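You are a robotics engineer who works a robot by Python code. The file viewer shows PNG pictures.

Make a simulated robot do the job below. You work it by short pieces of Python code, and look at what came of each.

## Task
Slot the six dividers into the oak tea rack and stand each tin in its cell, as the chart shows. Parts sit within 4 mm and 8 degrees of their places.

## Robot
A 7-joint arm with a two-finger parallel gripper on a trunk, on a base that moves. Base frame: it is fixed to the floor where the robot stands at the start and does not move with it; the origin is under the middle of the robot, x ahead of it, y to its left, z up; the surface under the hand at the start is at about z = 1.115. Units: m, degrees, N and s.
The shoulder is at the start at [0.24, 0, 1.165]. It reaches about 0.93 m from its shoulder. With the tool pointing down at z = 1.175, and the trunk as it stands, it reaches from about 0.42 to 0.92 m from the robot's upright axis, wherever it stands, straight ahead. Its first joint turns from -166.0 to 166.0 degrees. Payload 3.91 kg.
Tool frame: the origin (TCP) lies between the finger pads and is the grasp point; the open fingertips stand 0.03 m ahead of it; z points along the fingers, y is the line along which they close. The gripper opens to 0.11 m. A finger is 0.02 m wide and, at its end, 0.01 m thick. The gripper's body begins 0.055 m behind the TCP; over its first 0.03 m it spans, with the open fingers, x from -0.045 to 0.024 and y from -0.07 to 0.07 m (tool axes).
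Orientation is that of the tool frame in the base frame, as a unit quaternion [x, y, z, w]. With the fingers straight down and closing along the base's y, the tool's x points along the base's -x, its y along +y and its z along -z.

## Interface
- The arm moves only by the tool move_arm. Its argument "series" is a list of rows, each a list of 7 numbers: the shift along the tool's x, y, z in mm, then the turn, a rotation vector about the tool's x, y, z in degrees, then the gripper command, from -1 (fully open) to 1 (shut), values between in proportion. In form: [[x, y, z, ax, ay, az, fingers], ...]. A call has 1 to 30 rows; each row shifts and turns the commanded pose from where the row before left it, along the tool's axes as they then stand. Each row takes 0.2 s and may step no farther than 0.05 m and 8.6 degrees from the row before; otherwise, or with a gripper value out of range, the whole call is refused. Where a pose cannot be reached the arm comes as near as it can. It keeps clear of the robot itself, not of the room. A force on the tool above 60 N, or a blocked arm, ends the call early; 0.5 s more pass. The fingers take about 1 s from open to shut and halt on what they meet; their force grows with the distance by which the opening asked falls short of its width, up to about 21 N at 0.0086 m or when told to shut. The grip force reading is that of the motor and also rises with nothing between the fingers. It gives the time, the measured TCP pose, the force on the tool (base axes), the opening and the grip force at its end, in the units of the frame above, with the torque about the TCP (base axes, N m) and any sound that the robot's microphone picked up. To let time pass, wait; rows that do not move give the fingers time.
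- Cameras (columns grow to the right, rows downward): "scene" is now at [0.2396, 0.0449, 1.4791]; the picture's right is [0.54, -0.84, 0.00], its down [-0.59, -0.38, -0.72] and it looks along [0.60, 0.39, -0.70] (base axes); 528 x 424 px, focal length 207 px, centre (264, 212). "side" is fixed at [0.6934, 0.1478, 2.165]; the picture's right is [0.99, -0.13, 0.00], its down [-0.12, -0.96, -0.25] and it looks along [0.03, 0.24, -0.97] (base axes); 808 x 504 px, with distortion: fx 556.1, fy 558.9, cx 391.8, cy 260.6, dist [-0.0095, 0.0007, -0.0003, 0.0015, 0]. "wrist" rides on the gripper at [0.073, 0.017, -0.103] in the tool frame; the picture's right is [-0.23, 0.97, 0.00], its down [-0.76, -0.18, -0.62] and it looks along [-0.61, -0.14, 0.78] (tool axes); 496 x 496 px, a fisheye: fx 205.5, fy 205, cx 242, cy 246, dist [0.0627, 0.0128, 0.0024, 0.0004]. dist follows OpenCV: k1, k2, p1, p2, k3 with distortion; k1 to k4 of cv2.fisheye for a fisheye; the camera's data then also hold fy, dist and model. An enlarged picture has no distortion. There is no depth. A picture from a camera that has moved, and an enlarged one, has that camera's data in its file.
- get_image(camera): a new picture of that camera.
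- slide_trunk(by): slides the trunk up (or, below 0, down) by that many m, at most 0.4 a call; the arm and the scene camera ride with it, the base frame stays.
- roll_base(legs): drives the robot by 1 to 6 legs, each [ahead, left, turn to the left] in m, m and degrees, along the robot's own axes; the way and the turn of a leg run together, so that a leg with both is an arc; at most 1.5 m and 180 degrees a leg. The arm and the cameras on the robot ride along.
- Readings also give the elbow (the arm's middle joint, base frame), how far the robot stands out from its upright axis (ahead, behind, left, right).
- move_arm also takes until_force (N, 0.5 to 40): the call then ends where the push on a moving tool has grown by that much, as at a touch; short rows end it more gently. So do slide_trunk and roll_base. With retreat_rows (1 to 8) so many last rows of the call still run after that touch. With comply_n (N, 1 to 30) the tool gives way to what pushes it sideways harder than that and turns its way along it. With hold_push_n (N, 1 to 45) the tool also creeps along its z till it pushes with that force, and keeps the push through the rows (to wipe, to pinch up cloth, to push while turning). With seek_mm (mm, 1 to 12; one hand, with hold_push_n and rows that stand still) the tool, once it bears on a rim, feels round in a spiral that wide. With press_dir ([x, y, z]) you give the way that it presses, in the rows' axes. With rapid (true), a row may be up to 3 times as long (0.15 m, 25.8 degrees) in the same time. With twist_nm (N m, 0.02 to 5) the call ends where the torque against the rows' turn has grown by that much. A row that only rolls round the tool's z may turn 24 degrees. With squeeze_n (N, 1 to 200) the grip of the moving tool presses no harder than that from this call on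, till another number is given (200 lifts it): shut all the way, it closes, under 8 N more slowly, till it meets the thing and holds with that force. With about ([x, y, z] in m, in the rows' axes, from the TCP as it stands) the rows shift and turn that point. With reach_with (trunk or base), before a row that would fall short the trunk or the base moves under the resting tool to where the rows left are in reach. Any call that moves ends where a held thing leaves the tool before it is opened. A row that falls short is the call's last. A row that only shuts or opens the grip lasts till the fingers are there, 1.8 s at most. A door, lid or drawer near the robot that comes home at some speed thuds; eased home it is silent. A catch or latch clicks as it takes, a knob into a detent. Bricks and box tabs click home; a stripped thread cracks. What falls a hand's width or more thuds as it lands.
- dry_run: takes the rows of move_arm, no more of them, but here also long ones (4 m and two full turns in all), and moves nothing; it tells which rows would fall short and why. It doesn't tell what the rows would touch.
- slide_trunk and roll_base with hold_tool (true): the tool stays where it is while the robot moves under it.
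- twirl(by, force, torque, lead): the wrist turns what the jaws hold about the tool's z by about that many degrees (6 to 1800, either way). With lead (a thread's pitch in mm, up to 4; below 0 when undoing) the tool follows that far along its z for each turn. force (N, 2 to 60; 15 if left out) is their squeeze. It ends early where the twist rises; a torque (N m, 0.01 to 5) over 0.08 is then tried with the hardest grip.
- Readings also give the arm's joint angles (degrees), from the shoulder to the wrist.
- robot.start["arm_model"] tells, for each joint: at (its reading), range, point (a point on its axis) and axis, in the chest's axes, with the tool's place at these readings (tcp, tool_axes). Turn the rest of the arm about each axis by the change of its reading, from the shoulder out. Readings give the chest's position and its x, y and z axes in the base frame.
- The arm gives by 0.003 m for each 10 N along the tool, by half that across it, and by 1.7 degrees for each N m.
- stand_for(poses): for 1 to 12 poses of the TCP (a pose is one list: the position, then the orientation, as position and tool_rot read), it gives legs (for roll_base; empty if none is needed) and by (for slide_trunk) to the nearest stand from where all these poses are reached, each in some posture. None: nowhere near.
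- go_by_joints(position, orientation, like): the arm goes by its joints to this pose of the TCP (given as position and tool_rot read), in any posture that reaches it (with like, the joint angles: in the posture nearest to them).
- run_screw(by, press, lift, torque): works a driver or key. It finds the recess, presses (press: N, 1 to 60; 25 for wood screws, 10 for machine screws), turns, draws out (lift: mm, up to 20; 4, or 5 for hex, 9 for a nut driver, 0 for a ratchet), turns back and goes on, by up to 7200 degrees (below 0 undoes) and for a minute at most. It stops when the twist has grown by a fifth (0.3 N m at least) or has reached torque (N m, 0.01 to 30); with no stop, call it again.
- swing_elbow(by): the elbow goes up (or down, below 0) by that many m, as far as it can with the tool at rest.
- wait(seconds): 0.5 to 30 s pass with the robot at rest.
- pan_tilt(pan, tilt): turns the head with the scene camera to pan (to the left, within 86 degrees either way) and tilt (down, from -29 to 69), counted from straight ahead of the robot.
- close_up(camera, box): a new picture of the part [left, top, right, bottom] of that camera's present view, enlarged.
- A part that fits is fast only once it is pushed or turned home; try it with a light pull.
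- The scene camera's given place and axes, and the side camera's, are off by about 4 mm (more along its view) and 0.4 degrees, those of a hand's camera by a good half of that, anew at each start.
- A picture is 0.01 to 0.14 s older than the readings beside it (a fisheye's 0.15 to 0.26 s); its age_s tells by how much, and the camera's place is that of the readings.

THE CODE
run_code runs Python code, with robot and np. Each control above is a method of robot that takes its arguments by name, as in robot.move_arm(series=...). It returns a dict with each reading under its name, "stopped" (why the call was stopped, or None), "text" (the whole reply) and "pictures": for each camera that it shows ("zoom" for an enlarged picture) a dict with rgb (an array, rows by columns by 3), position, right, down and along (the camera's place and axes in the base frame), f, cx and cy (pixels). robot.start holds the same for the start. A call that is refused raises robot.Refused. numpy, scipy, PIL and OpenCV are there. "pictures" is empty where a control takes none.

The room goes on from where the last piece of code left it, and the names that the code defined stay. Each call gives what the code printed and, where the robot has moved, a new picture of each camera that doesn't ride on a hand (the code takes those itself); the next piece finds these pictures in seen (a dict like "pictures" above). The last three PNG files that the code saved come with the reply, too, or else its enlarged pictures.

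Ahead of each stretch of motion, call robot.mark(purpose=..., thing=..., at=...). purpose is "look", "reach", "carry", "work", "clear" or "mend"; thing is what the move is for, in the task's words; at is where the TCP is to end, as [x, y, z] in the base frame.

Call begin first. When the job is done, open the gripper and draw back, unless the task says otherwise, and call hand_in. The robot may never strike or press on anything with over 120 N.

Request:
begin()

```text
The code runs in /workdir/runs/start0.
clock: 0.0
position: [0.5637, -0.2648, 1.1843]
tool_rot: [-0.001, 1.0, 0.0, 0.0]
wrist_force: [-0.6, -0.9, 1.0]
ft_torque: [0.0, -0.03, -0.03]
opening: 0.1101
finger_force: 0.0
joint angles: [-16.9, 101.8, 63.5, 109.5, -111.1, -110.1, -99.2]
elbow: [0.5822, 0.0689, 1.2534]
trunk travel left (down, up): [-0.68, 0.002]
robot x, y, heading: [-0.001, 0.0001, 0.1]
stands out: [0.653, 0.34, 0.34, 0.34]
chest position: [0.1396, 0.0003, 1.1646]
chest axes: [[1.0, 0.0, 0.0], [0.0, 1.0, 0.0], [0.0, 0.0, 1.0]]
head pan, tilt: [32.8, 44.3]
at 0 s; pictures: scene, side
```

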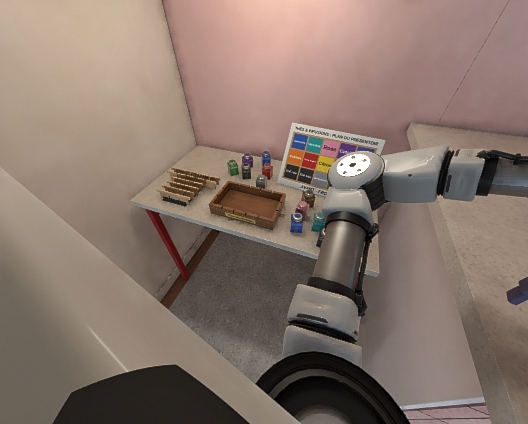

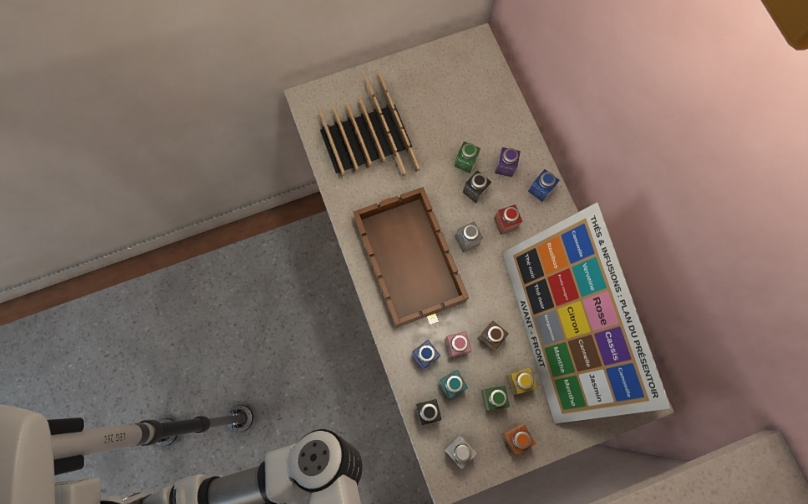

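```python
import json, os
from PIL import Image
print(robot.start.keys())
print({k:v for k,v in robot.start.items() if k not in ('pictures','text')})
for c,p in robot.start['pictures'].items():
    print(c,{k:v for k,v in p.items() if k!='rgb'})
def zoom(cam,box,name):
    r=robot.close_up(camera=cam,box=box)
    p=r['pictures']['zoom']
    Image.fromarray(p['rgb']).save(name+'.png')
    print(name,p['rgb'].shape,{k:v for k,v in p.items() if k!='rgb'})
    return p
z1=zoom('side',[490,190,690,430],'z1')
z2=zoom('side',[300,60,440,190],'z2')
z3=zoom('side',[340,175,490,335],'z3')
```

```text
dict_keys(['stopped', 'text', 'clock', 'position', 'tool_rot', 'wrist_force', 'ft_torque', 'opening', 'finger_force', 'joint angles', 'elbow', 'trunk travel left (down, up)', 'robot x, y, heading', 'stands out', 'chest position', 'chest axes', 'head pan, tilt', 'pictures', 'arm_model'])
{'stopped': None, 'clock': 0.0, 'position': [0.5637, -0.2648, 1.1843], 'tool_rot': [-0.001, 1.0, 0.0, 0.0], 'wrist_force': [-0.6, -0.9, 1.0], 'ft_torque': [0.0, -0.03, -0.03], 'opening': 0.1101, 'finger_force': 0.0, 'joint angles': [-16.9, 101.8, 63.5, 109.5, -111.1, -110.1, -99.2], 'elbow': [0.5822, 0.0689, 1.2534], 'trunk travel left (down, up)': [-0.68, 0.002], 'robot x, y, heading': [-0.001, 0.0001, 0.1], 'stands out': [0.653, 0.34, 0.34, 0.34], 'chest position': [0.1396, 0.0003, 1.1646], 'chest axes': [[1.0, 0.0, 0.0], [0.0, 1.0, 0.0], [0.0, 0.0, 1.0]], 'head pan, tilt': [32.8, 44.3], 'arm_model': {'at': [-16.88, 101.76, 63.54, 109.5, -111.08, -110.08, -99.16], 'range': [[-164.0, 164.0], [-66.0, 124.0], [-147.0, 147.0], [2.0, 147.0], [-164.0, 164.0], [-115.0, 115.0], [-172.0, 172.0]], 'point': [[0.1, 0.0, 0.1], [0.1, 0.0, 0.0], [0.2012, 0.0307, 0.022], [0.4434, 0.0712, 0.0888], [0.4593, -0.0366,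 0.1402], [0.4227, -0.2636, 0.2242], [0.4227, -0.2636, 0.1542]], 'axis': [[0.0, 0.0, -1.0], [0.2903, -0.9569, 0.0], [0.9368, 0.2843, 0.2039], [0.304, -0.3734, -0.8765], [-0.1495, -0.9273, 0.3432], [-0.9872, 0.1592, 0.0], [0.0, 0.0002, -1.0]], 'slides': [False, False, False, False, False, False, False], 'tcp': [0.4227, -0.2635, 0.0192], 'tool_axes': [[-1.0, 0.0001, 0.0], [0.0001, 1.0, 0.0002], [0.0, 0.0002, -1.0]]}}
scene {'position': array([0.2396, 0.0449, 1.4791]), 'right': array([ 0.5424, -0.8401,  0.    ]), 'down': array([-0.5868, -0.3789, -0.7156]), 'along': array([ 0.6012,  0.3882, -0.6985]), 'f': 206.7, 'cx': 264.0, 'cy': 212.0, 'age_s': 0.03}
wrist {'position': array([ 0.4881, -0.2467,  1.2868]), 'right': array([ 0.2258,  0.9741, -0.0011]), 'down': array([ 0.7625, -0.176 ,  0.6227]), 'along': array([ 0.6064, -0.1415, -0.7825]), 'f': 205.5, 'cx': 242.0, 'cy': 246.0, 'fy': 205.0, 'dist': array([0.0627, 0.0128, 0.0024, 0.0004]), 'model': 'fisheye', 'age_s': 0.188}
side {'position': array([0.6934, 0.1478, 2.165 ]), 'right': array([ 0.9917, -0.1283,  0.    ]), 'down': array([-0.1243, -0.9612, -0.2463]), 'along': array([ 0.0316,  0.2443, -0.9692]), 'f': 556.1, 'cx': 391.8, 'cy': 260.6, 'fy': 558.9, 'dist': array([-0.0095,  0.0007, -0.0003,  0.0015,  0.    ]), 'model': 'radial', 'age_s': 0.016}
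z1 (507, 808, 3) {'position': array([0.6934, 0.1478, 2.165 ]), 'right': array([ 0.9917, -0.1283,  0.    ]), 'down': array([-0.1243, -0.9612, -0.2463]), 'along': array([ 0.0316,  0.2443, -0.9692]), 'f': 1177.9, 'cx': -16.2, 'cy': 148.7, 'age_s': 0.016}
z2 (507, 808, 3) {'position': array([0.6934, 0.1478, 2.165 ]), 'right': array([ 0.9917, -0.1283,  0.    ]), 'down': array([-0.1243, -0.9612, -0.2463]), 'along': array([ 0.0316,  0.2443, -0.9692]), 'f': 2172.8, 'cx': 489.6, 'cy': 781.0, 'age_s': 0.016}
z3 (507, 808, 3) {'position': array([0.6934, 0.1478, 2.165 ]), 'right': array([ 0.9917, -0.1283,  0.    ]), 'down': array([-0.1243, -0.9612, -0.2463]), 'along': array([ 0.0316,  0.2443, -0.9692]), 'f': 1768.3, 'cx': 330.3, 'cy': 270.8, 'age_s': 0.016}
at 0 s; pictures: z1.png, z2.png, z3.png
```

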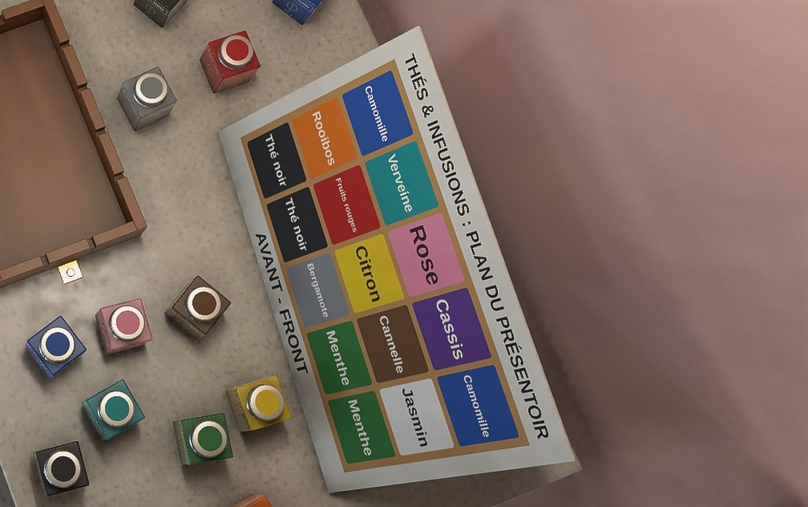

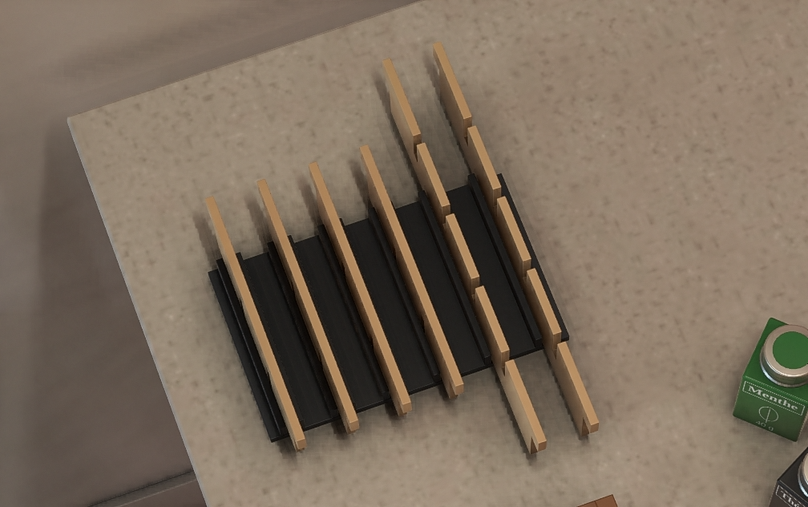

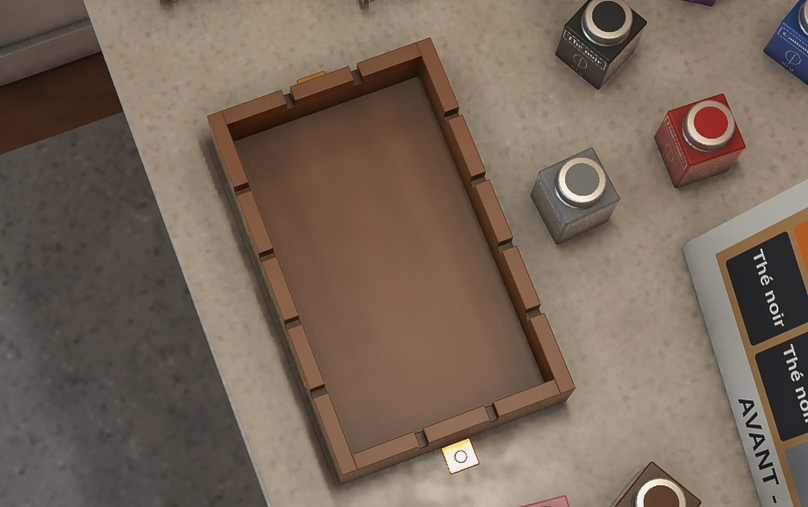

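```python
s1=zoom('scene',[145,155,235,225],'s1')
s2=zoom('scene',[200,170,295,240],'s2')
s3=zoom('scene',[130,110,400,290],'s3')
```

```text
s1 (424, 528, 3) {'position': array([0.2396, 0.0449, 1.4791]), 'right': array([ 0.5424, -0.8401,  0.    ]), 'down': array([-0.5868, -0.3789, -0.7156]), 'along': array([ 0.6012,  0.3882, -0.6985]), 'f': 1212.4, 'cx': 698.1, 'cy': 341.1, 'age_s': 0.03}
s2 (424, 528, 3) {'position': array([0.2396, 0.0449, 1.4791]), 'right': array([ 0.5424, -0.8401,  0.    ]), 'down': array([-0.5868, -0.3789, -0.7156]), 'along': array([ 0.6012,  0.3882, -0.6985]), 'f': 1148.6, 'cx': 355.7, 'cy': 250.9, 'age_s': 0.03}
s3 (424, 528, 3) {'position': array([0.2396, 0.0449, 1.4791]), 'right': array([ 0.5424, -0.8401,  0.    ]), 'down': array([-0.5868, -0.3789, -0.7156]), 'along': array([ 0.6012,  0.3882, -0.6985]), 'f': 404.1, 'cx': 262.0, 'cy': 235.5, 'age_s': 0.03}
at 0 s; pictures: s1.png, s2.png, s3.png
```

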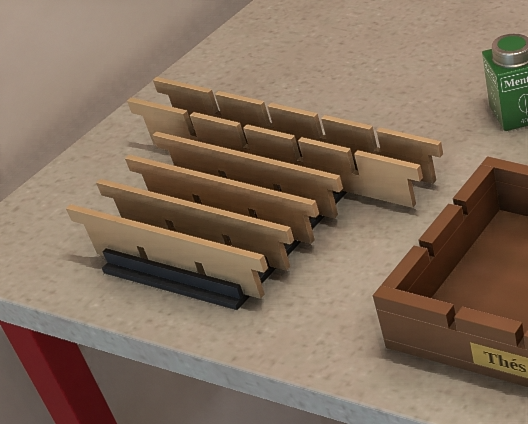

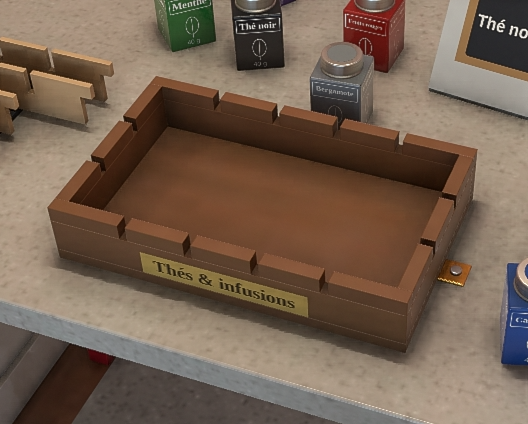

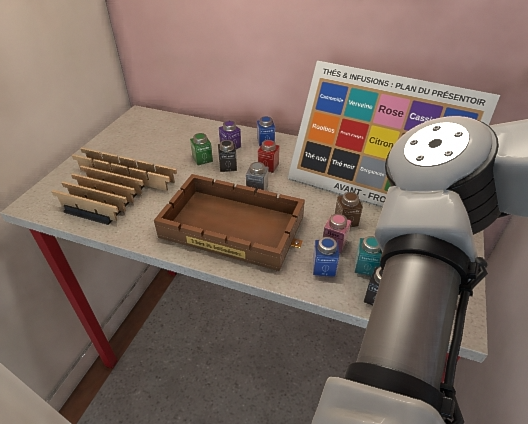

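```python
z4=zoom('side',[430,130,590,260],'z4')
z5=zoom('side',[400,310,560,480],'z5')
Image.fromarray(robot.start['pictures']['wrist']['rgb']).save('w0.png')
```

```text
z4 (507, 808, 3) {'position': array([0.6934, 0.1478, 2.165 ]), 'right': array([ 0.9917, -0.1283,  0.    ]), 'down': array([-0.1243, -0.9612, -0.2463]), 'along': array([ 0.0316,  0.2443, -0.9692]), 'f': 2177.0, 'cx': -58.7, 'cy': 508.8, 'age_s': 0.016}
z5 (507, 808, 3) {'position': array([0.6934, 0.1478, 2.165 ]), 'right': array([ 0.9917, -0.1283,  0.    ]), 'down': array([-0.1243, -0.9612, -0.2463]), 'along': array([ 0.0316,  0.2443, -0.9692]), 'f': 1661.1, 'cx': 140.5, 'cy': -146.9, 'age_s': 0.016}
at 0 s; pictures: z4.png, z5.png, w0.png
```

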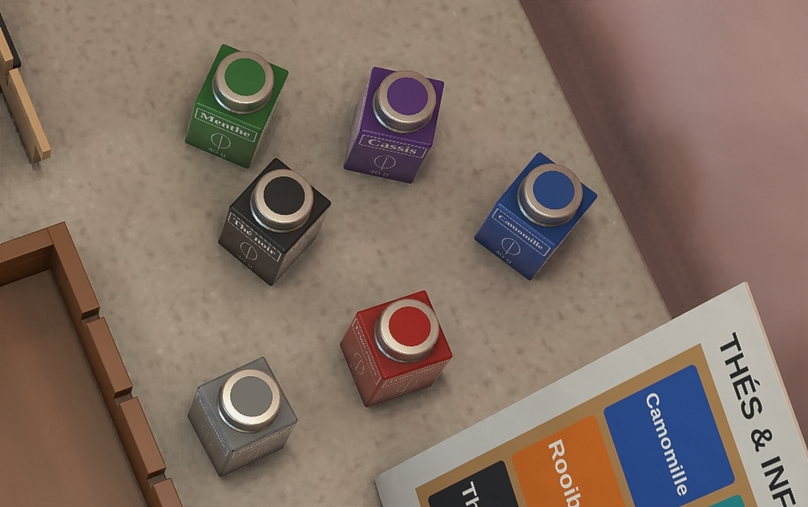

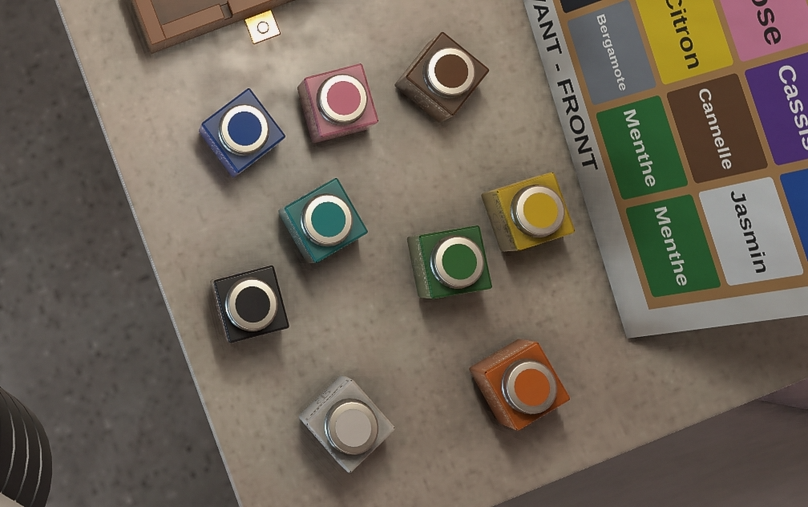

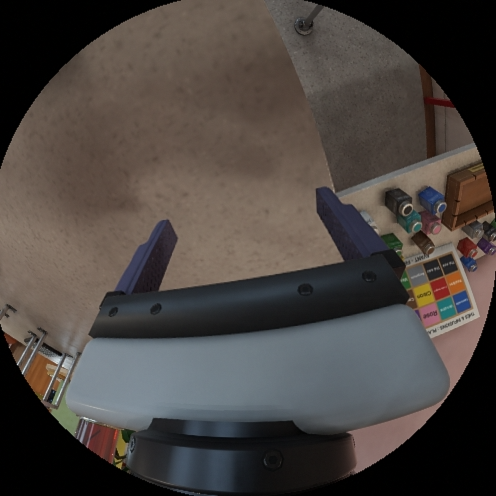

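```python
import cv2
from scipy.spatial.transform import Rotation as Rot
from scipy.optimize import least_squares
np.set_printoptions(precision=4,suppress=True,linewidth=160)
def camR(p): return np.array([p['right'],p['down'],p['along']],float)
def ray(p,u,v):
    fy=p.get('fy',p['f'])
    x=(u-p['cx'])/p['f']; y=(v-p['cy'])/fy
    if p.get('model')=='fisheye':
        td=np.hypot(x,y); k=p['dist']; t=td
        for i in range(20):
            t=td/(1+k[0]*t**2+k[1]*t**4+k[2]*t**6+k[3]*t**8)
        d=np.array([x/td*np.sin(t),y/td*np.sin(t),np.cos(t)])
    elif p.get('model')=='radial':
        K=np.array([[p['f'],0,p['cx']],[0,fy,p['cy']],[0,0,1]])
        q=cv2.undistortPoints(np.array([[[u,v]]],float),K,np.array(p['dist']))[0,0]
        d=np.array([q[0],q[1],1])
    else: d=np.array([x,y,1.])
    d=camR(p).T@d
    return np.array(p['position'],float),d/np.linalg.norm(d)
def proj(p,P):
    P=np.atleast_2d(P); Q=(P-p['position'])@camR(p).T
    fy=p.get('fy',p['f'])
    if p.get('model')=='fisheye':
        r=np.hypot(Q[:,0],Q[:,1]); t=np.arctan2(r,Q[:,2]); k=p['dist']
        td=t*(1+k[0]*t**2+k[1]*t**4+k[2]*t**6+k[3]*t**8)
        return np.c_[p['cx']+p['f']*td*Q[:,0]/r,p['cy']+fy*td*Q[:,1]/r]
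    x=Q[:,0]/Q[:,2]; y=Q[:,1]/Q[:,2]
    if p.get('model')=='radial':
        k1,k2,p1,p2,k3=p['dist']; r2=x*x+y*y; c=1+k1*r2+k2*r2**2+k3*r2**3
        x,y=x*c+2*p1*x*y+p2*(r2+2*x*x),y*c+p1*(r2+2*y*y)+2*p2*x*y
    return np.c_[p['cx']+p['f']*x,p['cy']+fy*y]
def onz(p,u,v,z):
    o,d=ray(p,u,v); return o+d*(z-o[2])/d[2]
def tri(*obs):
    A=np.zeros((3,3));b=np.zeros(3);rs=[]
    for p,u,v in obs:
        o,d=ray(p,u,v);M=np.eye(3)-np.outer(d,d);A+=M;b+=M@o;rs.append((o,M))
    X=np.linalg.solve(A,b)
    return X,[round(1000*np.linalg.norm(M@(X-o)),1) for o,M in rs]
# rack top outer corners: FL, BL, BR, FR
for n,a,b in [('FL',(208,116),(48,207)),('BL',(430,38),(157,76)),('BR',(575,388),(477,149)),('FR',(341,475),(406,303)),('screw',(460,457),(456,269))]:
    print(n,*tri((z3,*a),(s2,*b)))
print('table corner',*tri((z2,68,119),(s3,0,214)))
for n,a,b in [('s1 end',(209,198),(68,208)),('s1 end2',(302,443),(265,259)),('l2 end',(437,44),(156,78)),('l2 end2',(595,425),(442,143))]:
    print(n,*tri((z2,*a),(s1,*b)))
print('grey lid',*tri((z3,582,180),(s2,341,54)))
print('green lid',*tri((z4,244,76),(s1,511,42)))
```

```text
FL [0.6597 0.6001 0.8882] [np.float64(2.5), np.float64(2.5)]
BL [0.8366 0.6405 0.8884] [np.float64(3.1), np.float64(3.1)]
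BR [0.9023 0.3574 0.8865] [np.float64(1.7), np.float64(1.7)]
FR [0.7236 0.3165 0.8875] [np.float64(1.1), np.float64(1.1)]
screw [0.8154 0.3246 0.8394] [np.float64(1.4), np.float64(1.4)]
table corner [0.5129 0.9832 0.8316] [np.float64(3.5), np.float64(3.5)]
s1 end [0.6064 0.8809 0.8838] [np.float64(3.5), np.float64(3.5)]
s1 end2 [0.6478 0.7023 0.8837] [np.float64(3.3), np.float64(3.3)]
l2 end [0.7678 0.9717 0.8871] [np.float64(4.0), np.float64(4.0)]
l2 end2 [0.8332 0.6895 0.8853] [np.float64(3.6), np.float64(3.6)]
grey lid [0.9299 0.5082 0.9066] [np.float64(2.0), np.float64(2.0)]
green lid [0.9596 0.7138 0.911 ] [np.float64(3.3), np.float64(3.3)]
at 0 s; pictures: none, as the robot has not moved
```

```python
S=robot.start['pictures']['side']; C=robot.start['pictures']['scene']; W=robot.start['pictures']['wrist']
for n,uv,z in [('wall base a',(0,325),0),('wall base b',(325,215),0),('foot',(240,418),0),('foot2',(165,432),0),('tbl FL',(285,92),.835),('tbl BL',(489,23),.835),('tbl front',(433,503),.835),('tbl BR',(668,417),.835),('counter',(778,432),1.115),('counter2',(600,500),1.115)]:
    print(n,onz(S,*uv,z))
for n,uv,z in [('counter far',(408,125),1.115),('counter near',(487,415),1.115),('tbl FR',(379,272),.835),('leg',(186,277),0),('wallbase',(165,303),0),('wallbase',(218,232),0)]:
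    print(n,onz(C,*uv,z))
print('wrist foot',onz(W,305,27,0), 'counter',onz(W,268,5,1.115),onz(W,332,190,1.115))
a=zoom('side',[0,330,380,504],'a')
b=zoom('scene',[0,0,528,424],'b')
Image.fromarray(S['rgb']).resize((1616,1008),Image.LANCZOS).save('c.png')
```

```text
wall base a [-0.7976  0.6333  0.    ]
wall base b [0.5167 0.9192 0.    ]
foot [0.12   0.1645 0.    ]
foot2 [-0.1624  0.1496  0.    ]
tbl FL [0.5124 0.9793 0.835 ]
tbl BL [1.09   1.1186 0.835 ]
tbl front [ 0.7563 -0.0782  0.835 ]
tbl BR [1.3206 0.0338 0.835 ]
counter [1.3802 0.0062 1.115 ]
counter2 [ 1.0351 -0.0637  1.115 ]
counter far [1.3632 0.0105 1.115 ]
counter near [ 0.3981 -0.1864  1.115 ]
tbl FR [ 0.7603 -0.0896  0.835 ]
leg [0.5791 0.9835 0.    ]
wallbase [0.3608 0.9552 0.    ]
wallbase [1.0559 1.0824 0.    ]
wrist foot [0.1248 0.1755 0.    ] counter [ 0.4203 -0.213   1.115 ] [ 0.575  -0.1809  1.115 ]
a (507, 808, 3) {'position': array([0.6934, 0.1478, 2.165 ]), 'right': array([ 0.9917, -0.1283,  0.    ]), 'down': array([-0.1243, -0.9612, -0.2463]), 'along': array([ 0.0316,  0.2443, -0.9692]), 'f': 1170.0, 'cx': 832.7, 'cy': -48.9, 'age_s': 0.016}
b (424, 528, 3) {'position': array([0.2396, 0.0449, 1.4791]), 'right': array([ 0.5424, -0.8401,  0.    ]), 'down': array([-0.5868, -0.3789, -0.7156]), 'along': array([ 0.6012,  0.3882, -0.6985]), 'f': 206.7, 'cx': 264.0, 'cy': 212.0, 'age_s': 0.03}
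at 0 s; pictures: a.png, b.png, c.png
```

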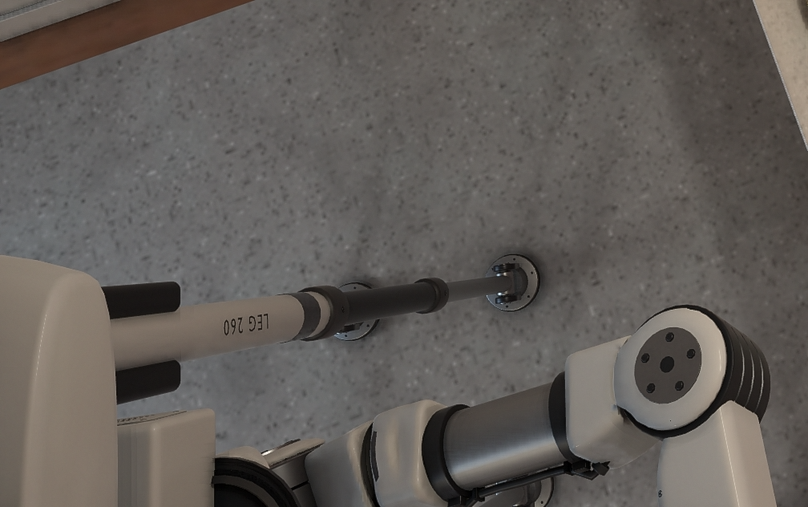

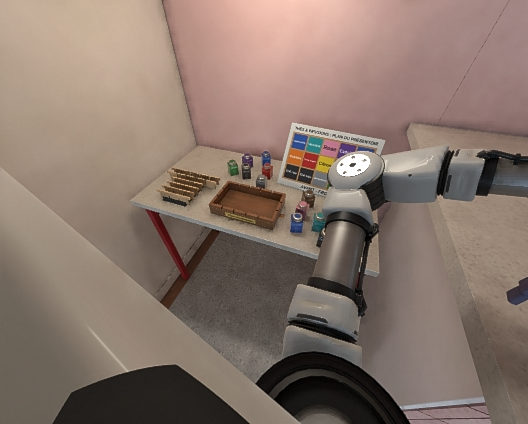

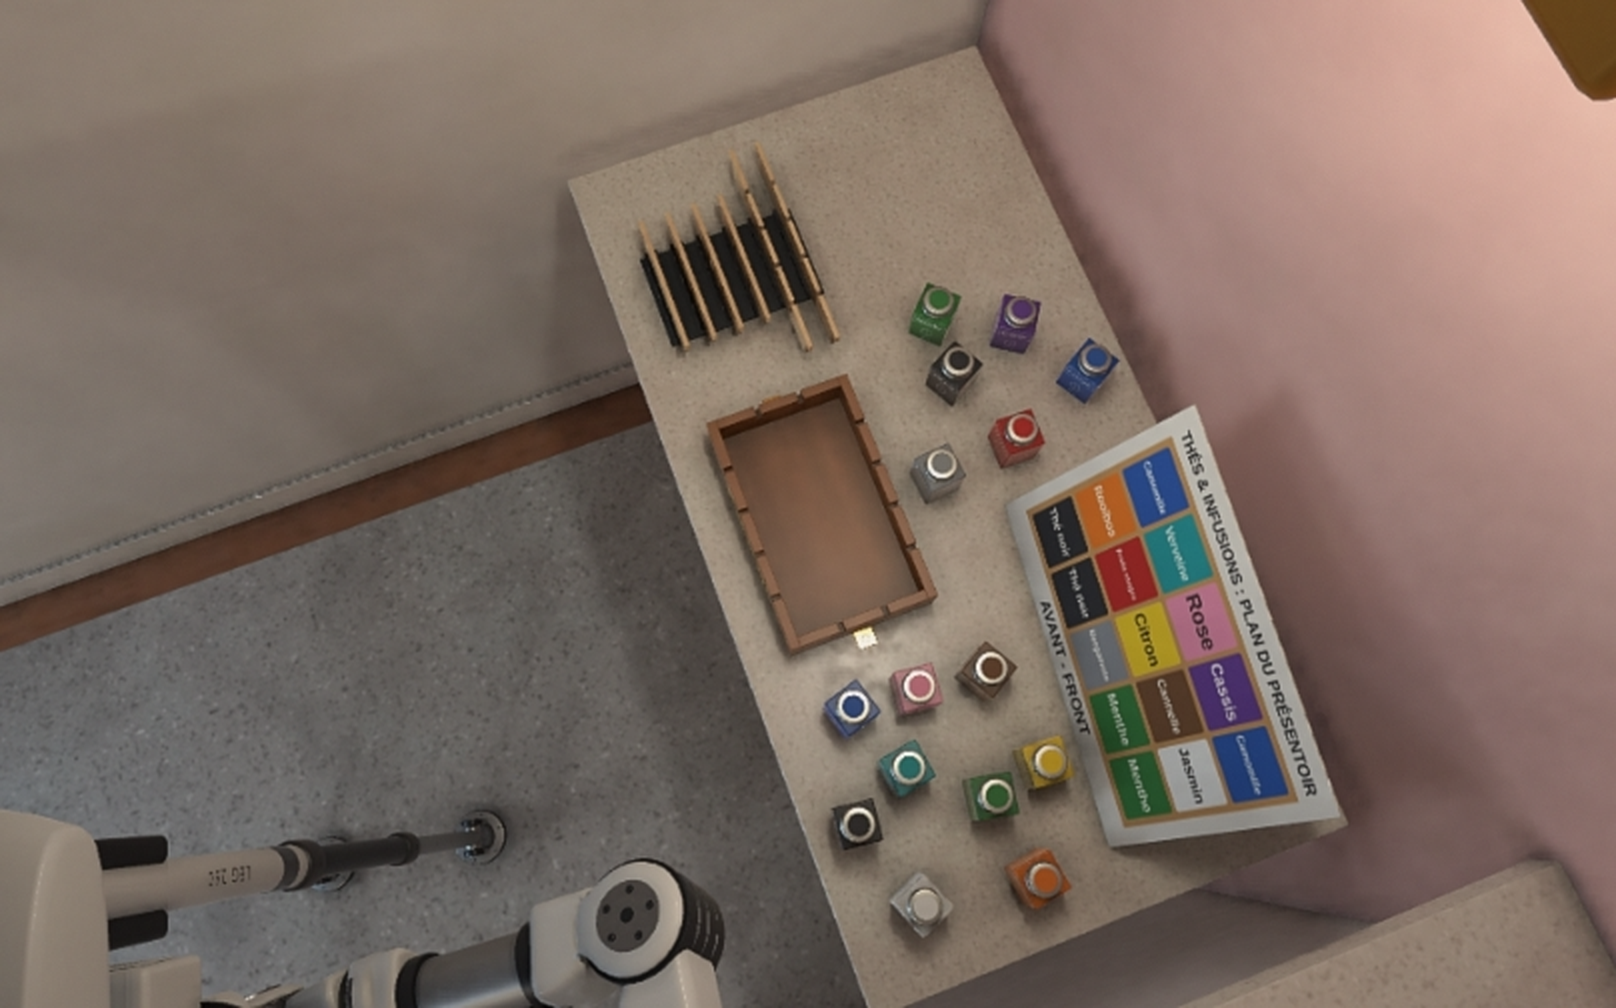

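```python
def zc(cam,u,v,name,k=6):
    Wd,H={'side':(808,504),'scene':(528,424),'wrist':(496,496)}[cam]
    w=Wd/k;h=H/k
    r=robot.close_up(camera=cam,box=[int(round(u-w/2)),int(round(v-h/2)),int(round(u+w/2)),int(round(v+h/2))])
    p=r['pictures']['zoom']
    if name: Image.fromarray(p['rgb']).save(name+'.png')
    return p
def up(p,name,k=2,box=None):
    im=Image.fromarray(p['rgb'])
    if box: im=im.crop(box)
    im.resize((im.width*k,im.height*k),Image.BICUBIC).save(name+'.png')
ra=zc('side',400,222,None); rb=zc('side',422,292,None); da=zc('scene',190,187,None)
up(ra,'a');up(rb,'b');up(da,'c',3)
print(ra['f'],da['f'])
```

```text
3353.0 1240.0
at 0 s; pictures: a.png, b.png, c.png
```

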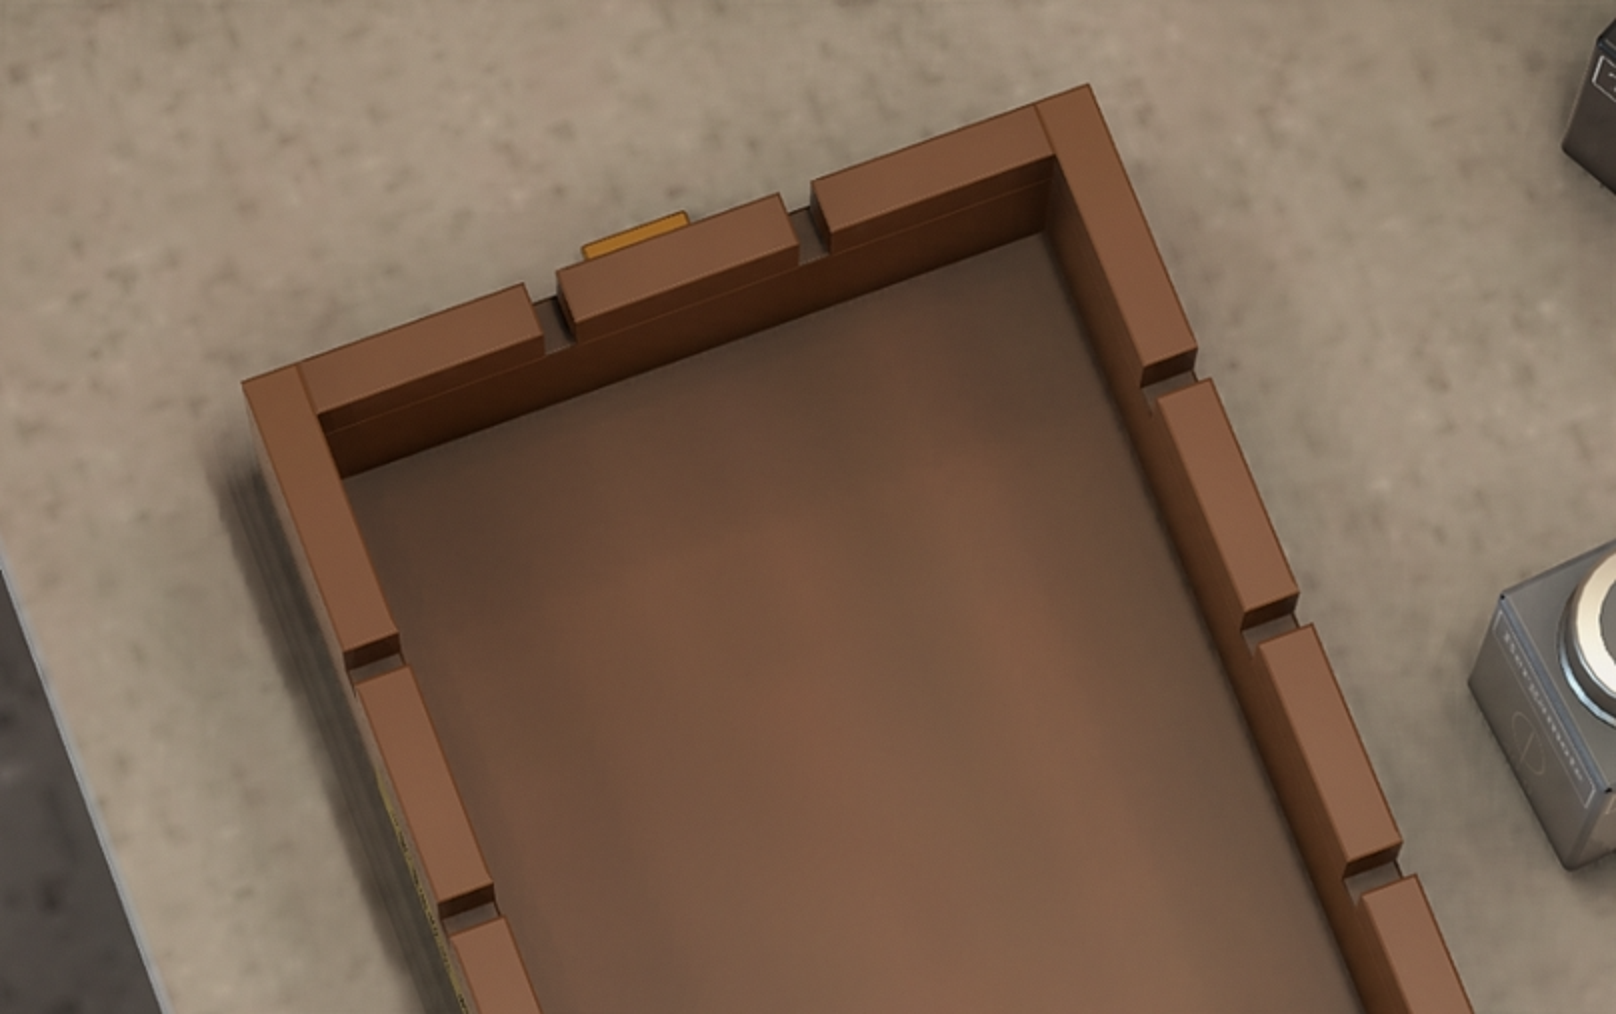

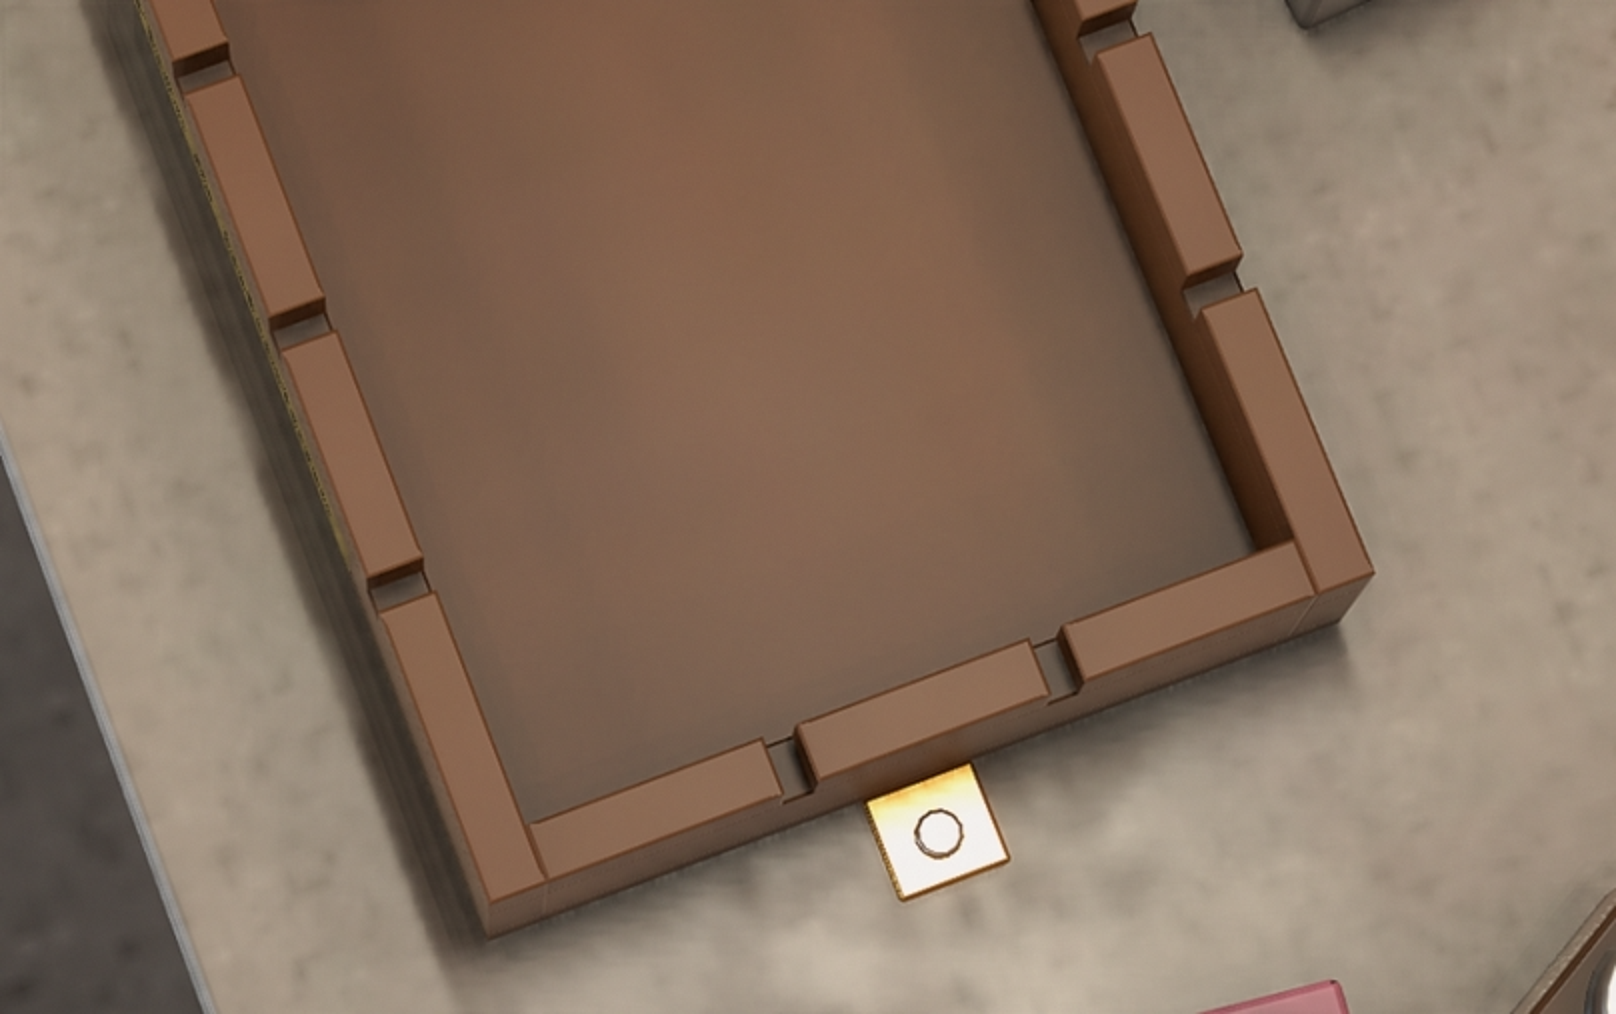

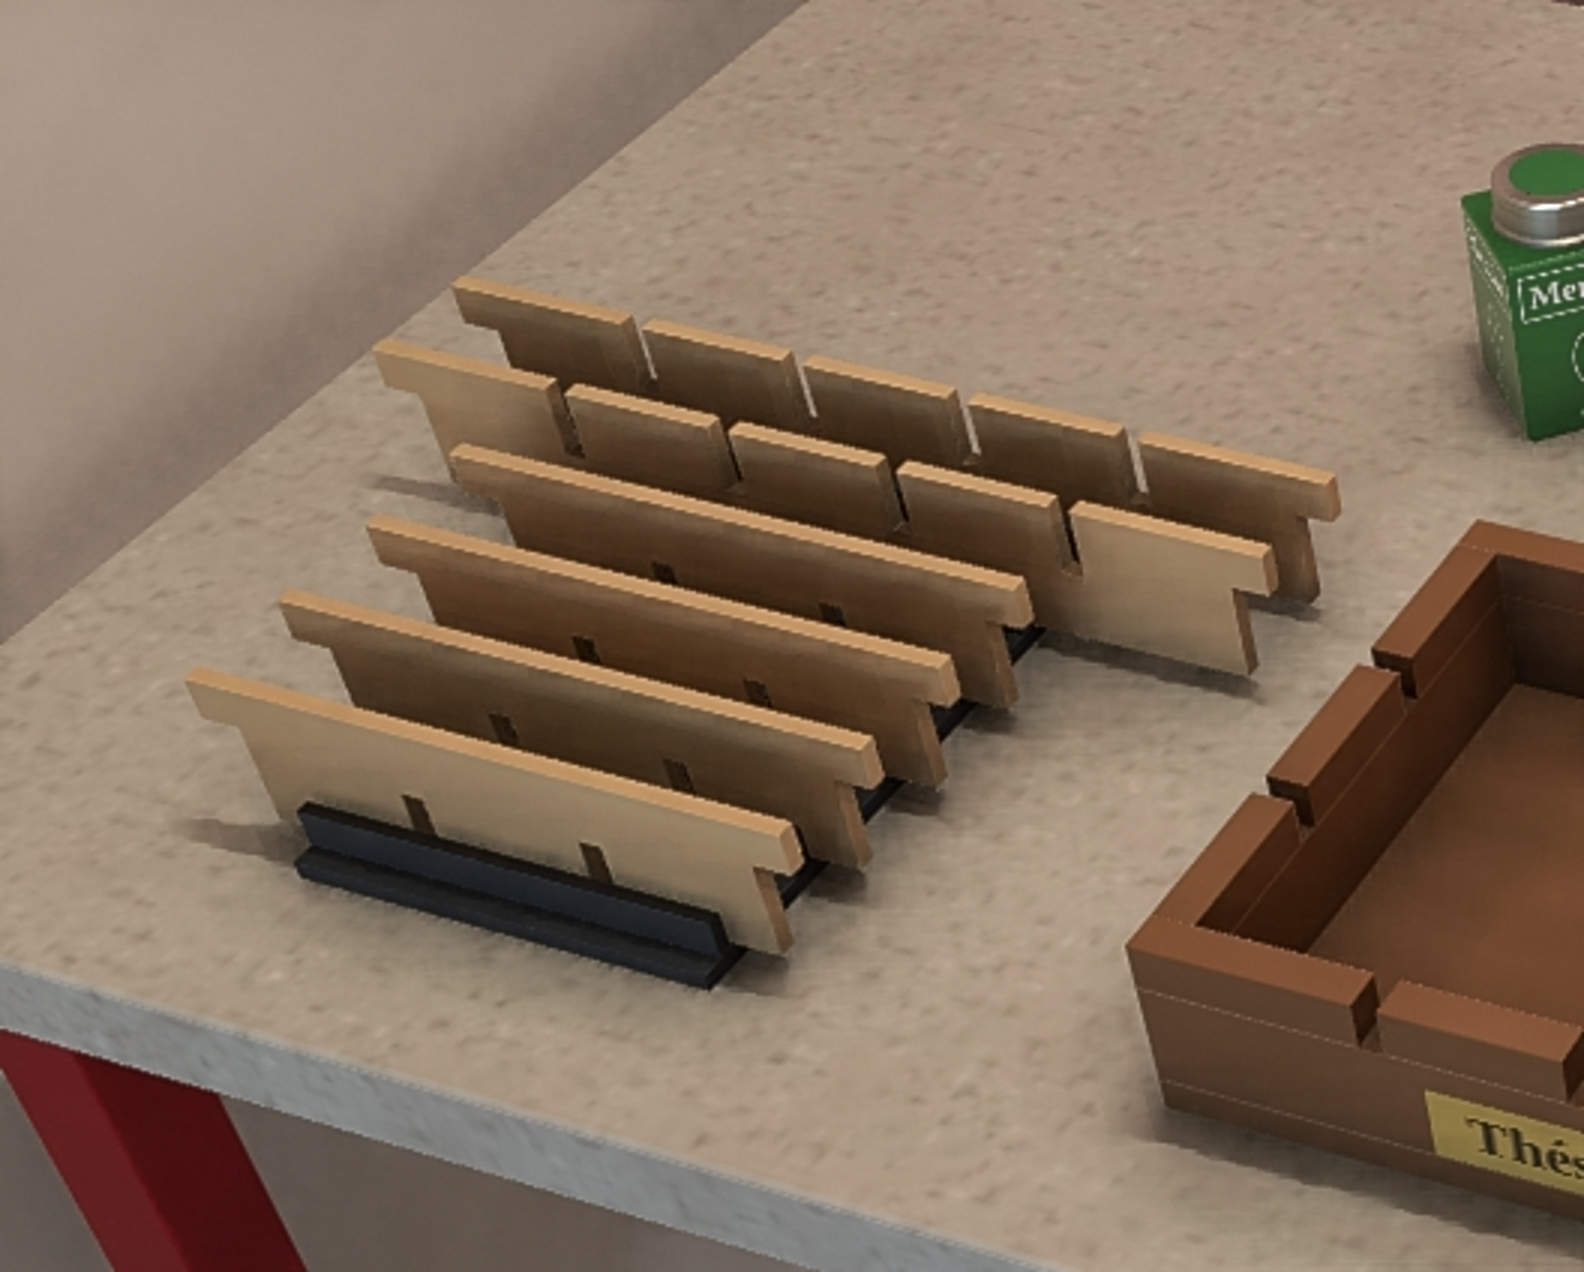

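```python
def U(p,u,v,k=2): return (p,(u+.5)/k-.5,(v+.5)/k-.5)
zt=0.887
pa={'FL':(242,382),'BL':(1088,84),'iFL':(318,414),'iBL':(1055,155),'L1a':(524,284),'L1b':(556,271),'L2a':(779,193),'L2b':(811,181),
'B1a':(1196,346),'B1b':(1211,379),'B2a':(1298,593),'B2b':(1312,625),'B3a':(1401,841),'B3b':(1416,875),'F1a':(398,632),'F1b':(409,666),'F2a':(492,883),'F2b':(504,917)}
pb={'FR':(488,901),'BR':(1374,572),'iFR':(527,825),'iBR':(1293,540),'R1a':(782,796),'R1b':(816,783),'R2a':(1048,695),'R2b':(1082,681),'F3a':(324,297),'F3b':(335,332),'F4a':(422,557),'F4b':(434,592),'B4a':(1241,254),'B4b':(1256,289)}
Pts={k:onz(*U(ra,*v),zt) for k,v in pa.items()}; Pts.update({k:onz(*U(rb,*v),zt) for k,v in pb.items()})
c=np.mean([Pts[k] for k in('FL','BL','FR','BR')],0)
dv=(Pts['FL']-Pts['FR']+Pts['BL']-Pts['BR']); th=np.arctan2(-dv[0],dv[1]); du=(Pts['BL']-Pts['FL']+Pts['BR']-Pts['FR'])
print(c,np.degrees(th),np.degrees(np.arctan2(du[1],du[0])))
Rz=lambda a:Rot.from_euler('z',a).as_matrix()
for k,P in Pts.items(): print(k,np.round(1000*Rz(-th)@(P-c),1))
c0=c.copy();th0=th
t1=zc('side',490,180,None); t2=zc('side',355,140,None);t3=zc('side',392,122,None,k=4.8)
up(t1,'a');up(t2,'b');up(t3,'c')
```

```text
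[0.7796 0.4812 0.887 ] 13.138250091845705 13.088833143898395
FL [-91.3 146.3   0. ]
BL [ 91.3 146.3   0. ]
iFL [-79.3 134.6   0. ]
iBL [ 79.4 134.4   0. ]
L1a [-31.  146.1   0. ]
L1b [-24.  146.4   0. ]
L2a [ 24.1 146.3   0. ]
L2b [ 31.1 146.5  -0. ]
B1a [91.2 86.2  0. ]
B1b [91.5 78.7  0. ]
B2a [91.1 30.7  0. ]
B2b [91.3 23.5  0. ]
B3a [ 91.2 -24.1   0. ]
B3b [ 91.4 -31.6   0. ]
F1a [-79.8  85.9   0. ]
F1b [-80.1  78.5   0. ]
F2a [-80.   30.7   0. ]
F2b [-80.1  23.4   0. ]
FR [ -91.5 -146.2    0. ]
BR [  91.5 -146.5    0. ]
iFR [ -79.3 -135.1    0. ]
iBR [  79.2 -135.2    0. ]
R1a [ -31.5 -147.     0. ]
R1b [ -24.5 -147.     0. ]
R2a [  23.5 -146.7    0. ]
R2b [  30.6 -146.5    0. ]
F3a [-79.8 -24.2   0. ]
F3b [-80.3 -31.5   0. ]
F4a [-79.9 -79.2   0. ]
F4b [-80.2 -86.5   0. ]
B4a [ 91.2 -79.    0. ]
B4b [ 91.3 -86.5   0. ]
at 0 s; pictures: a.png, b.png, c.png
```

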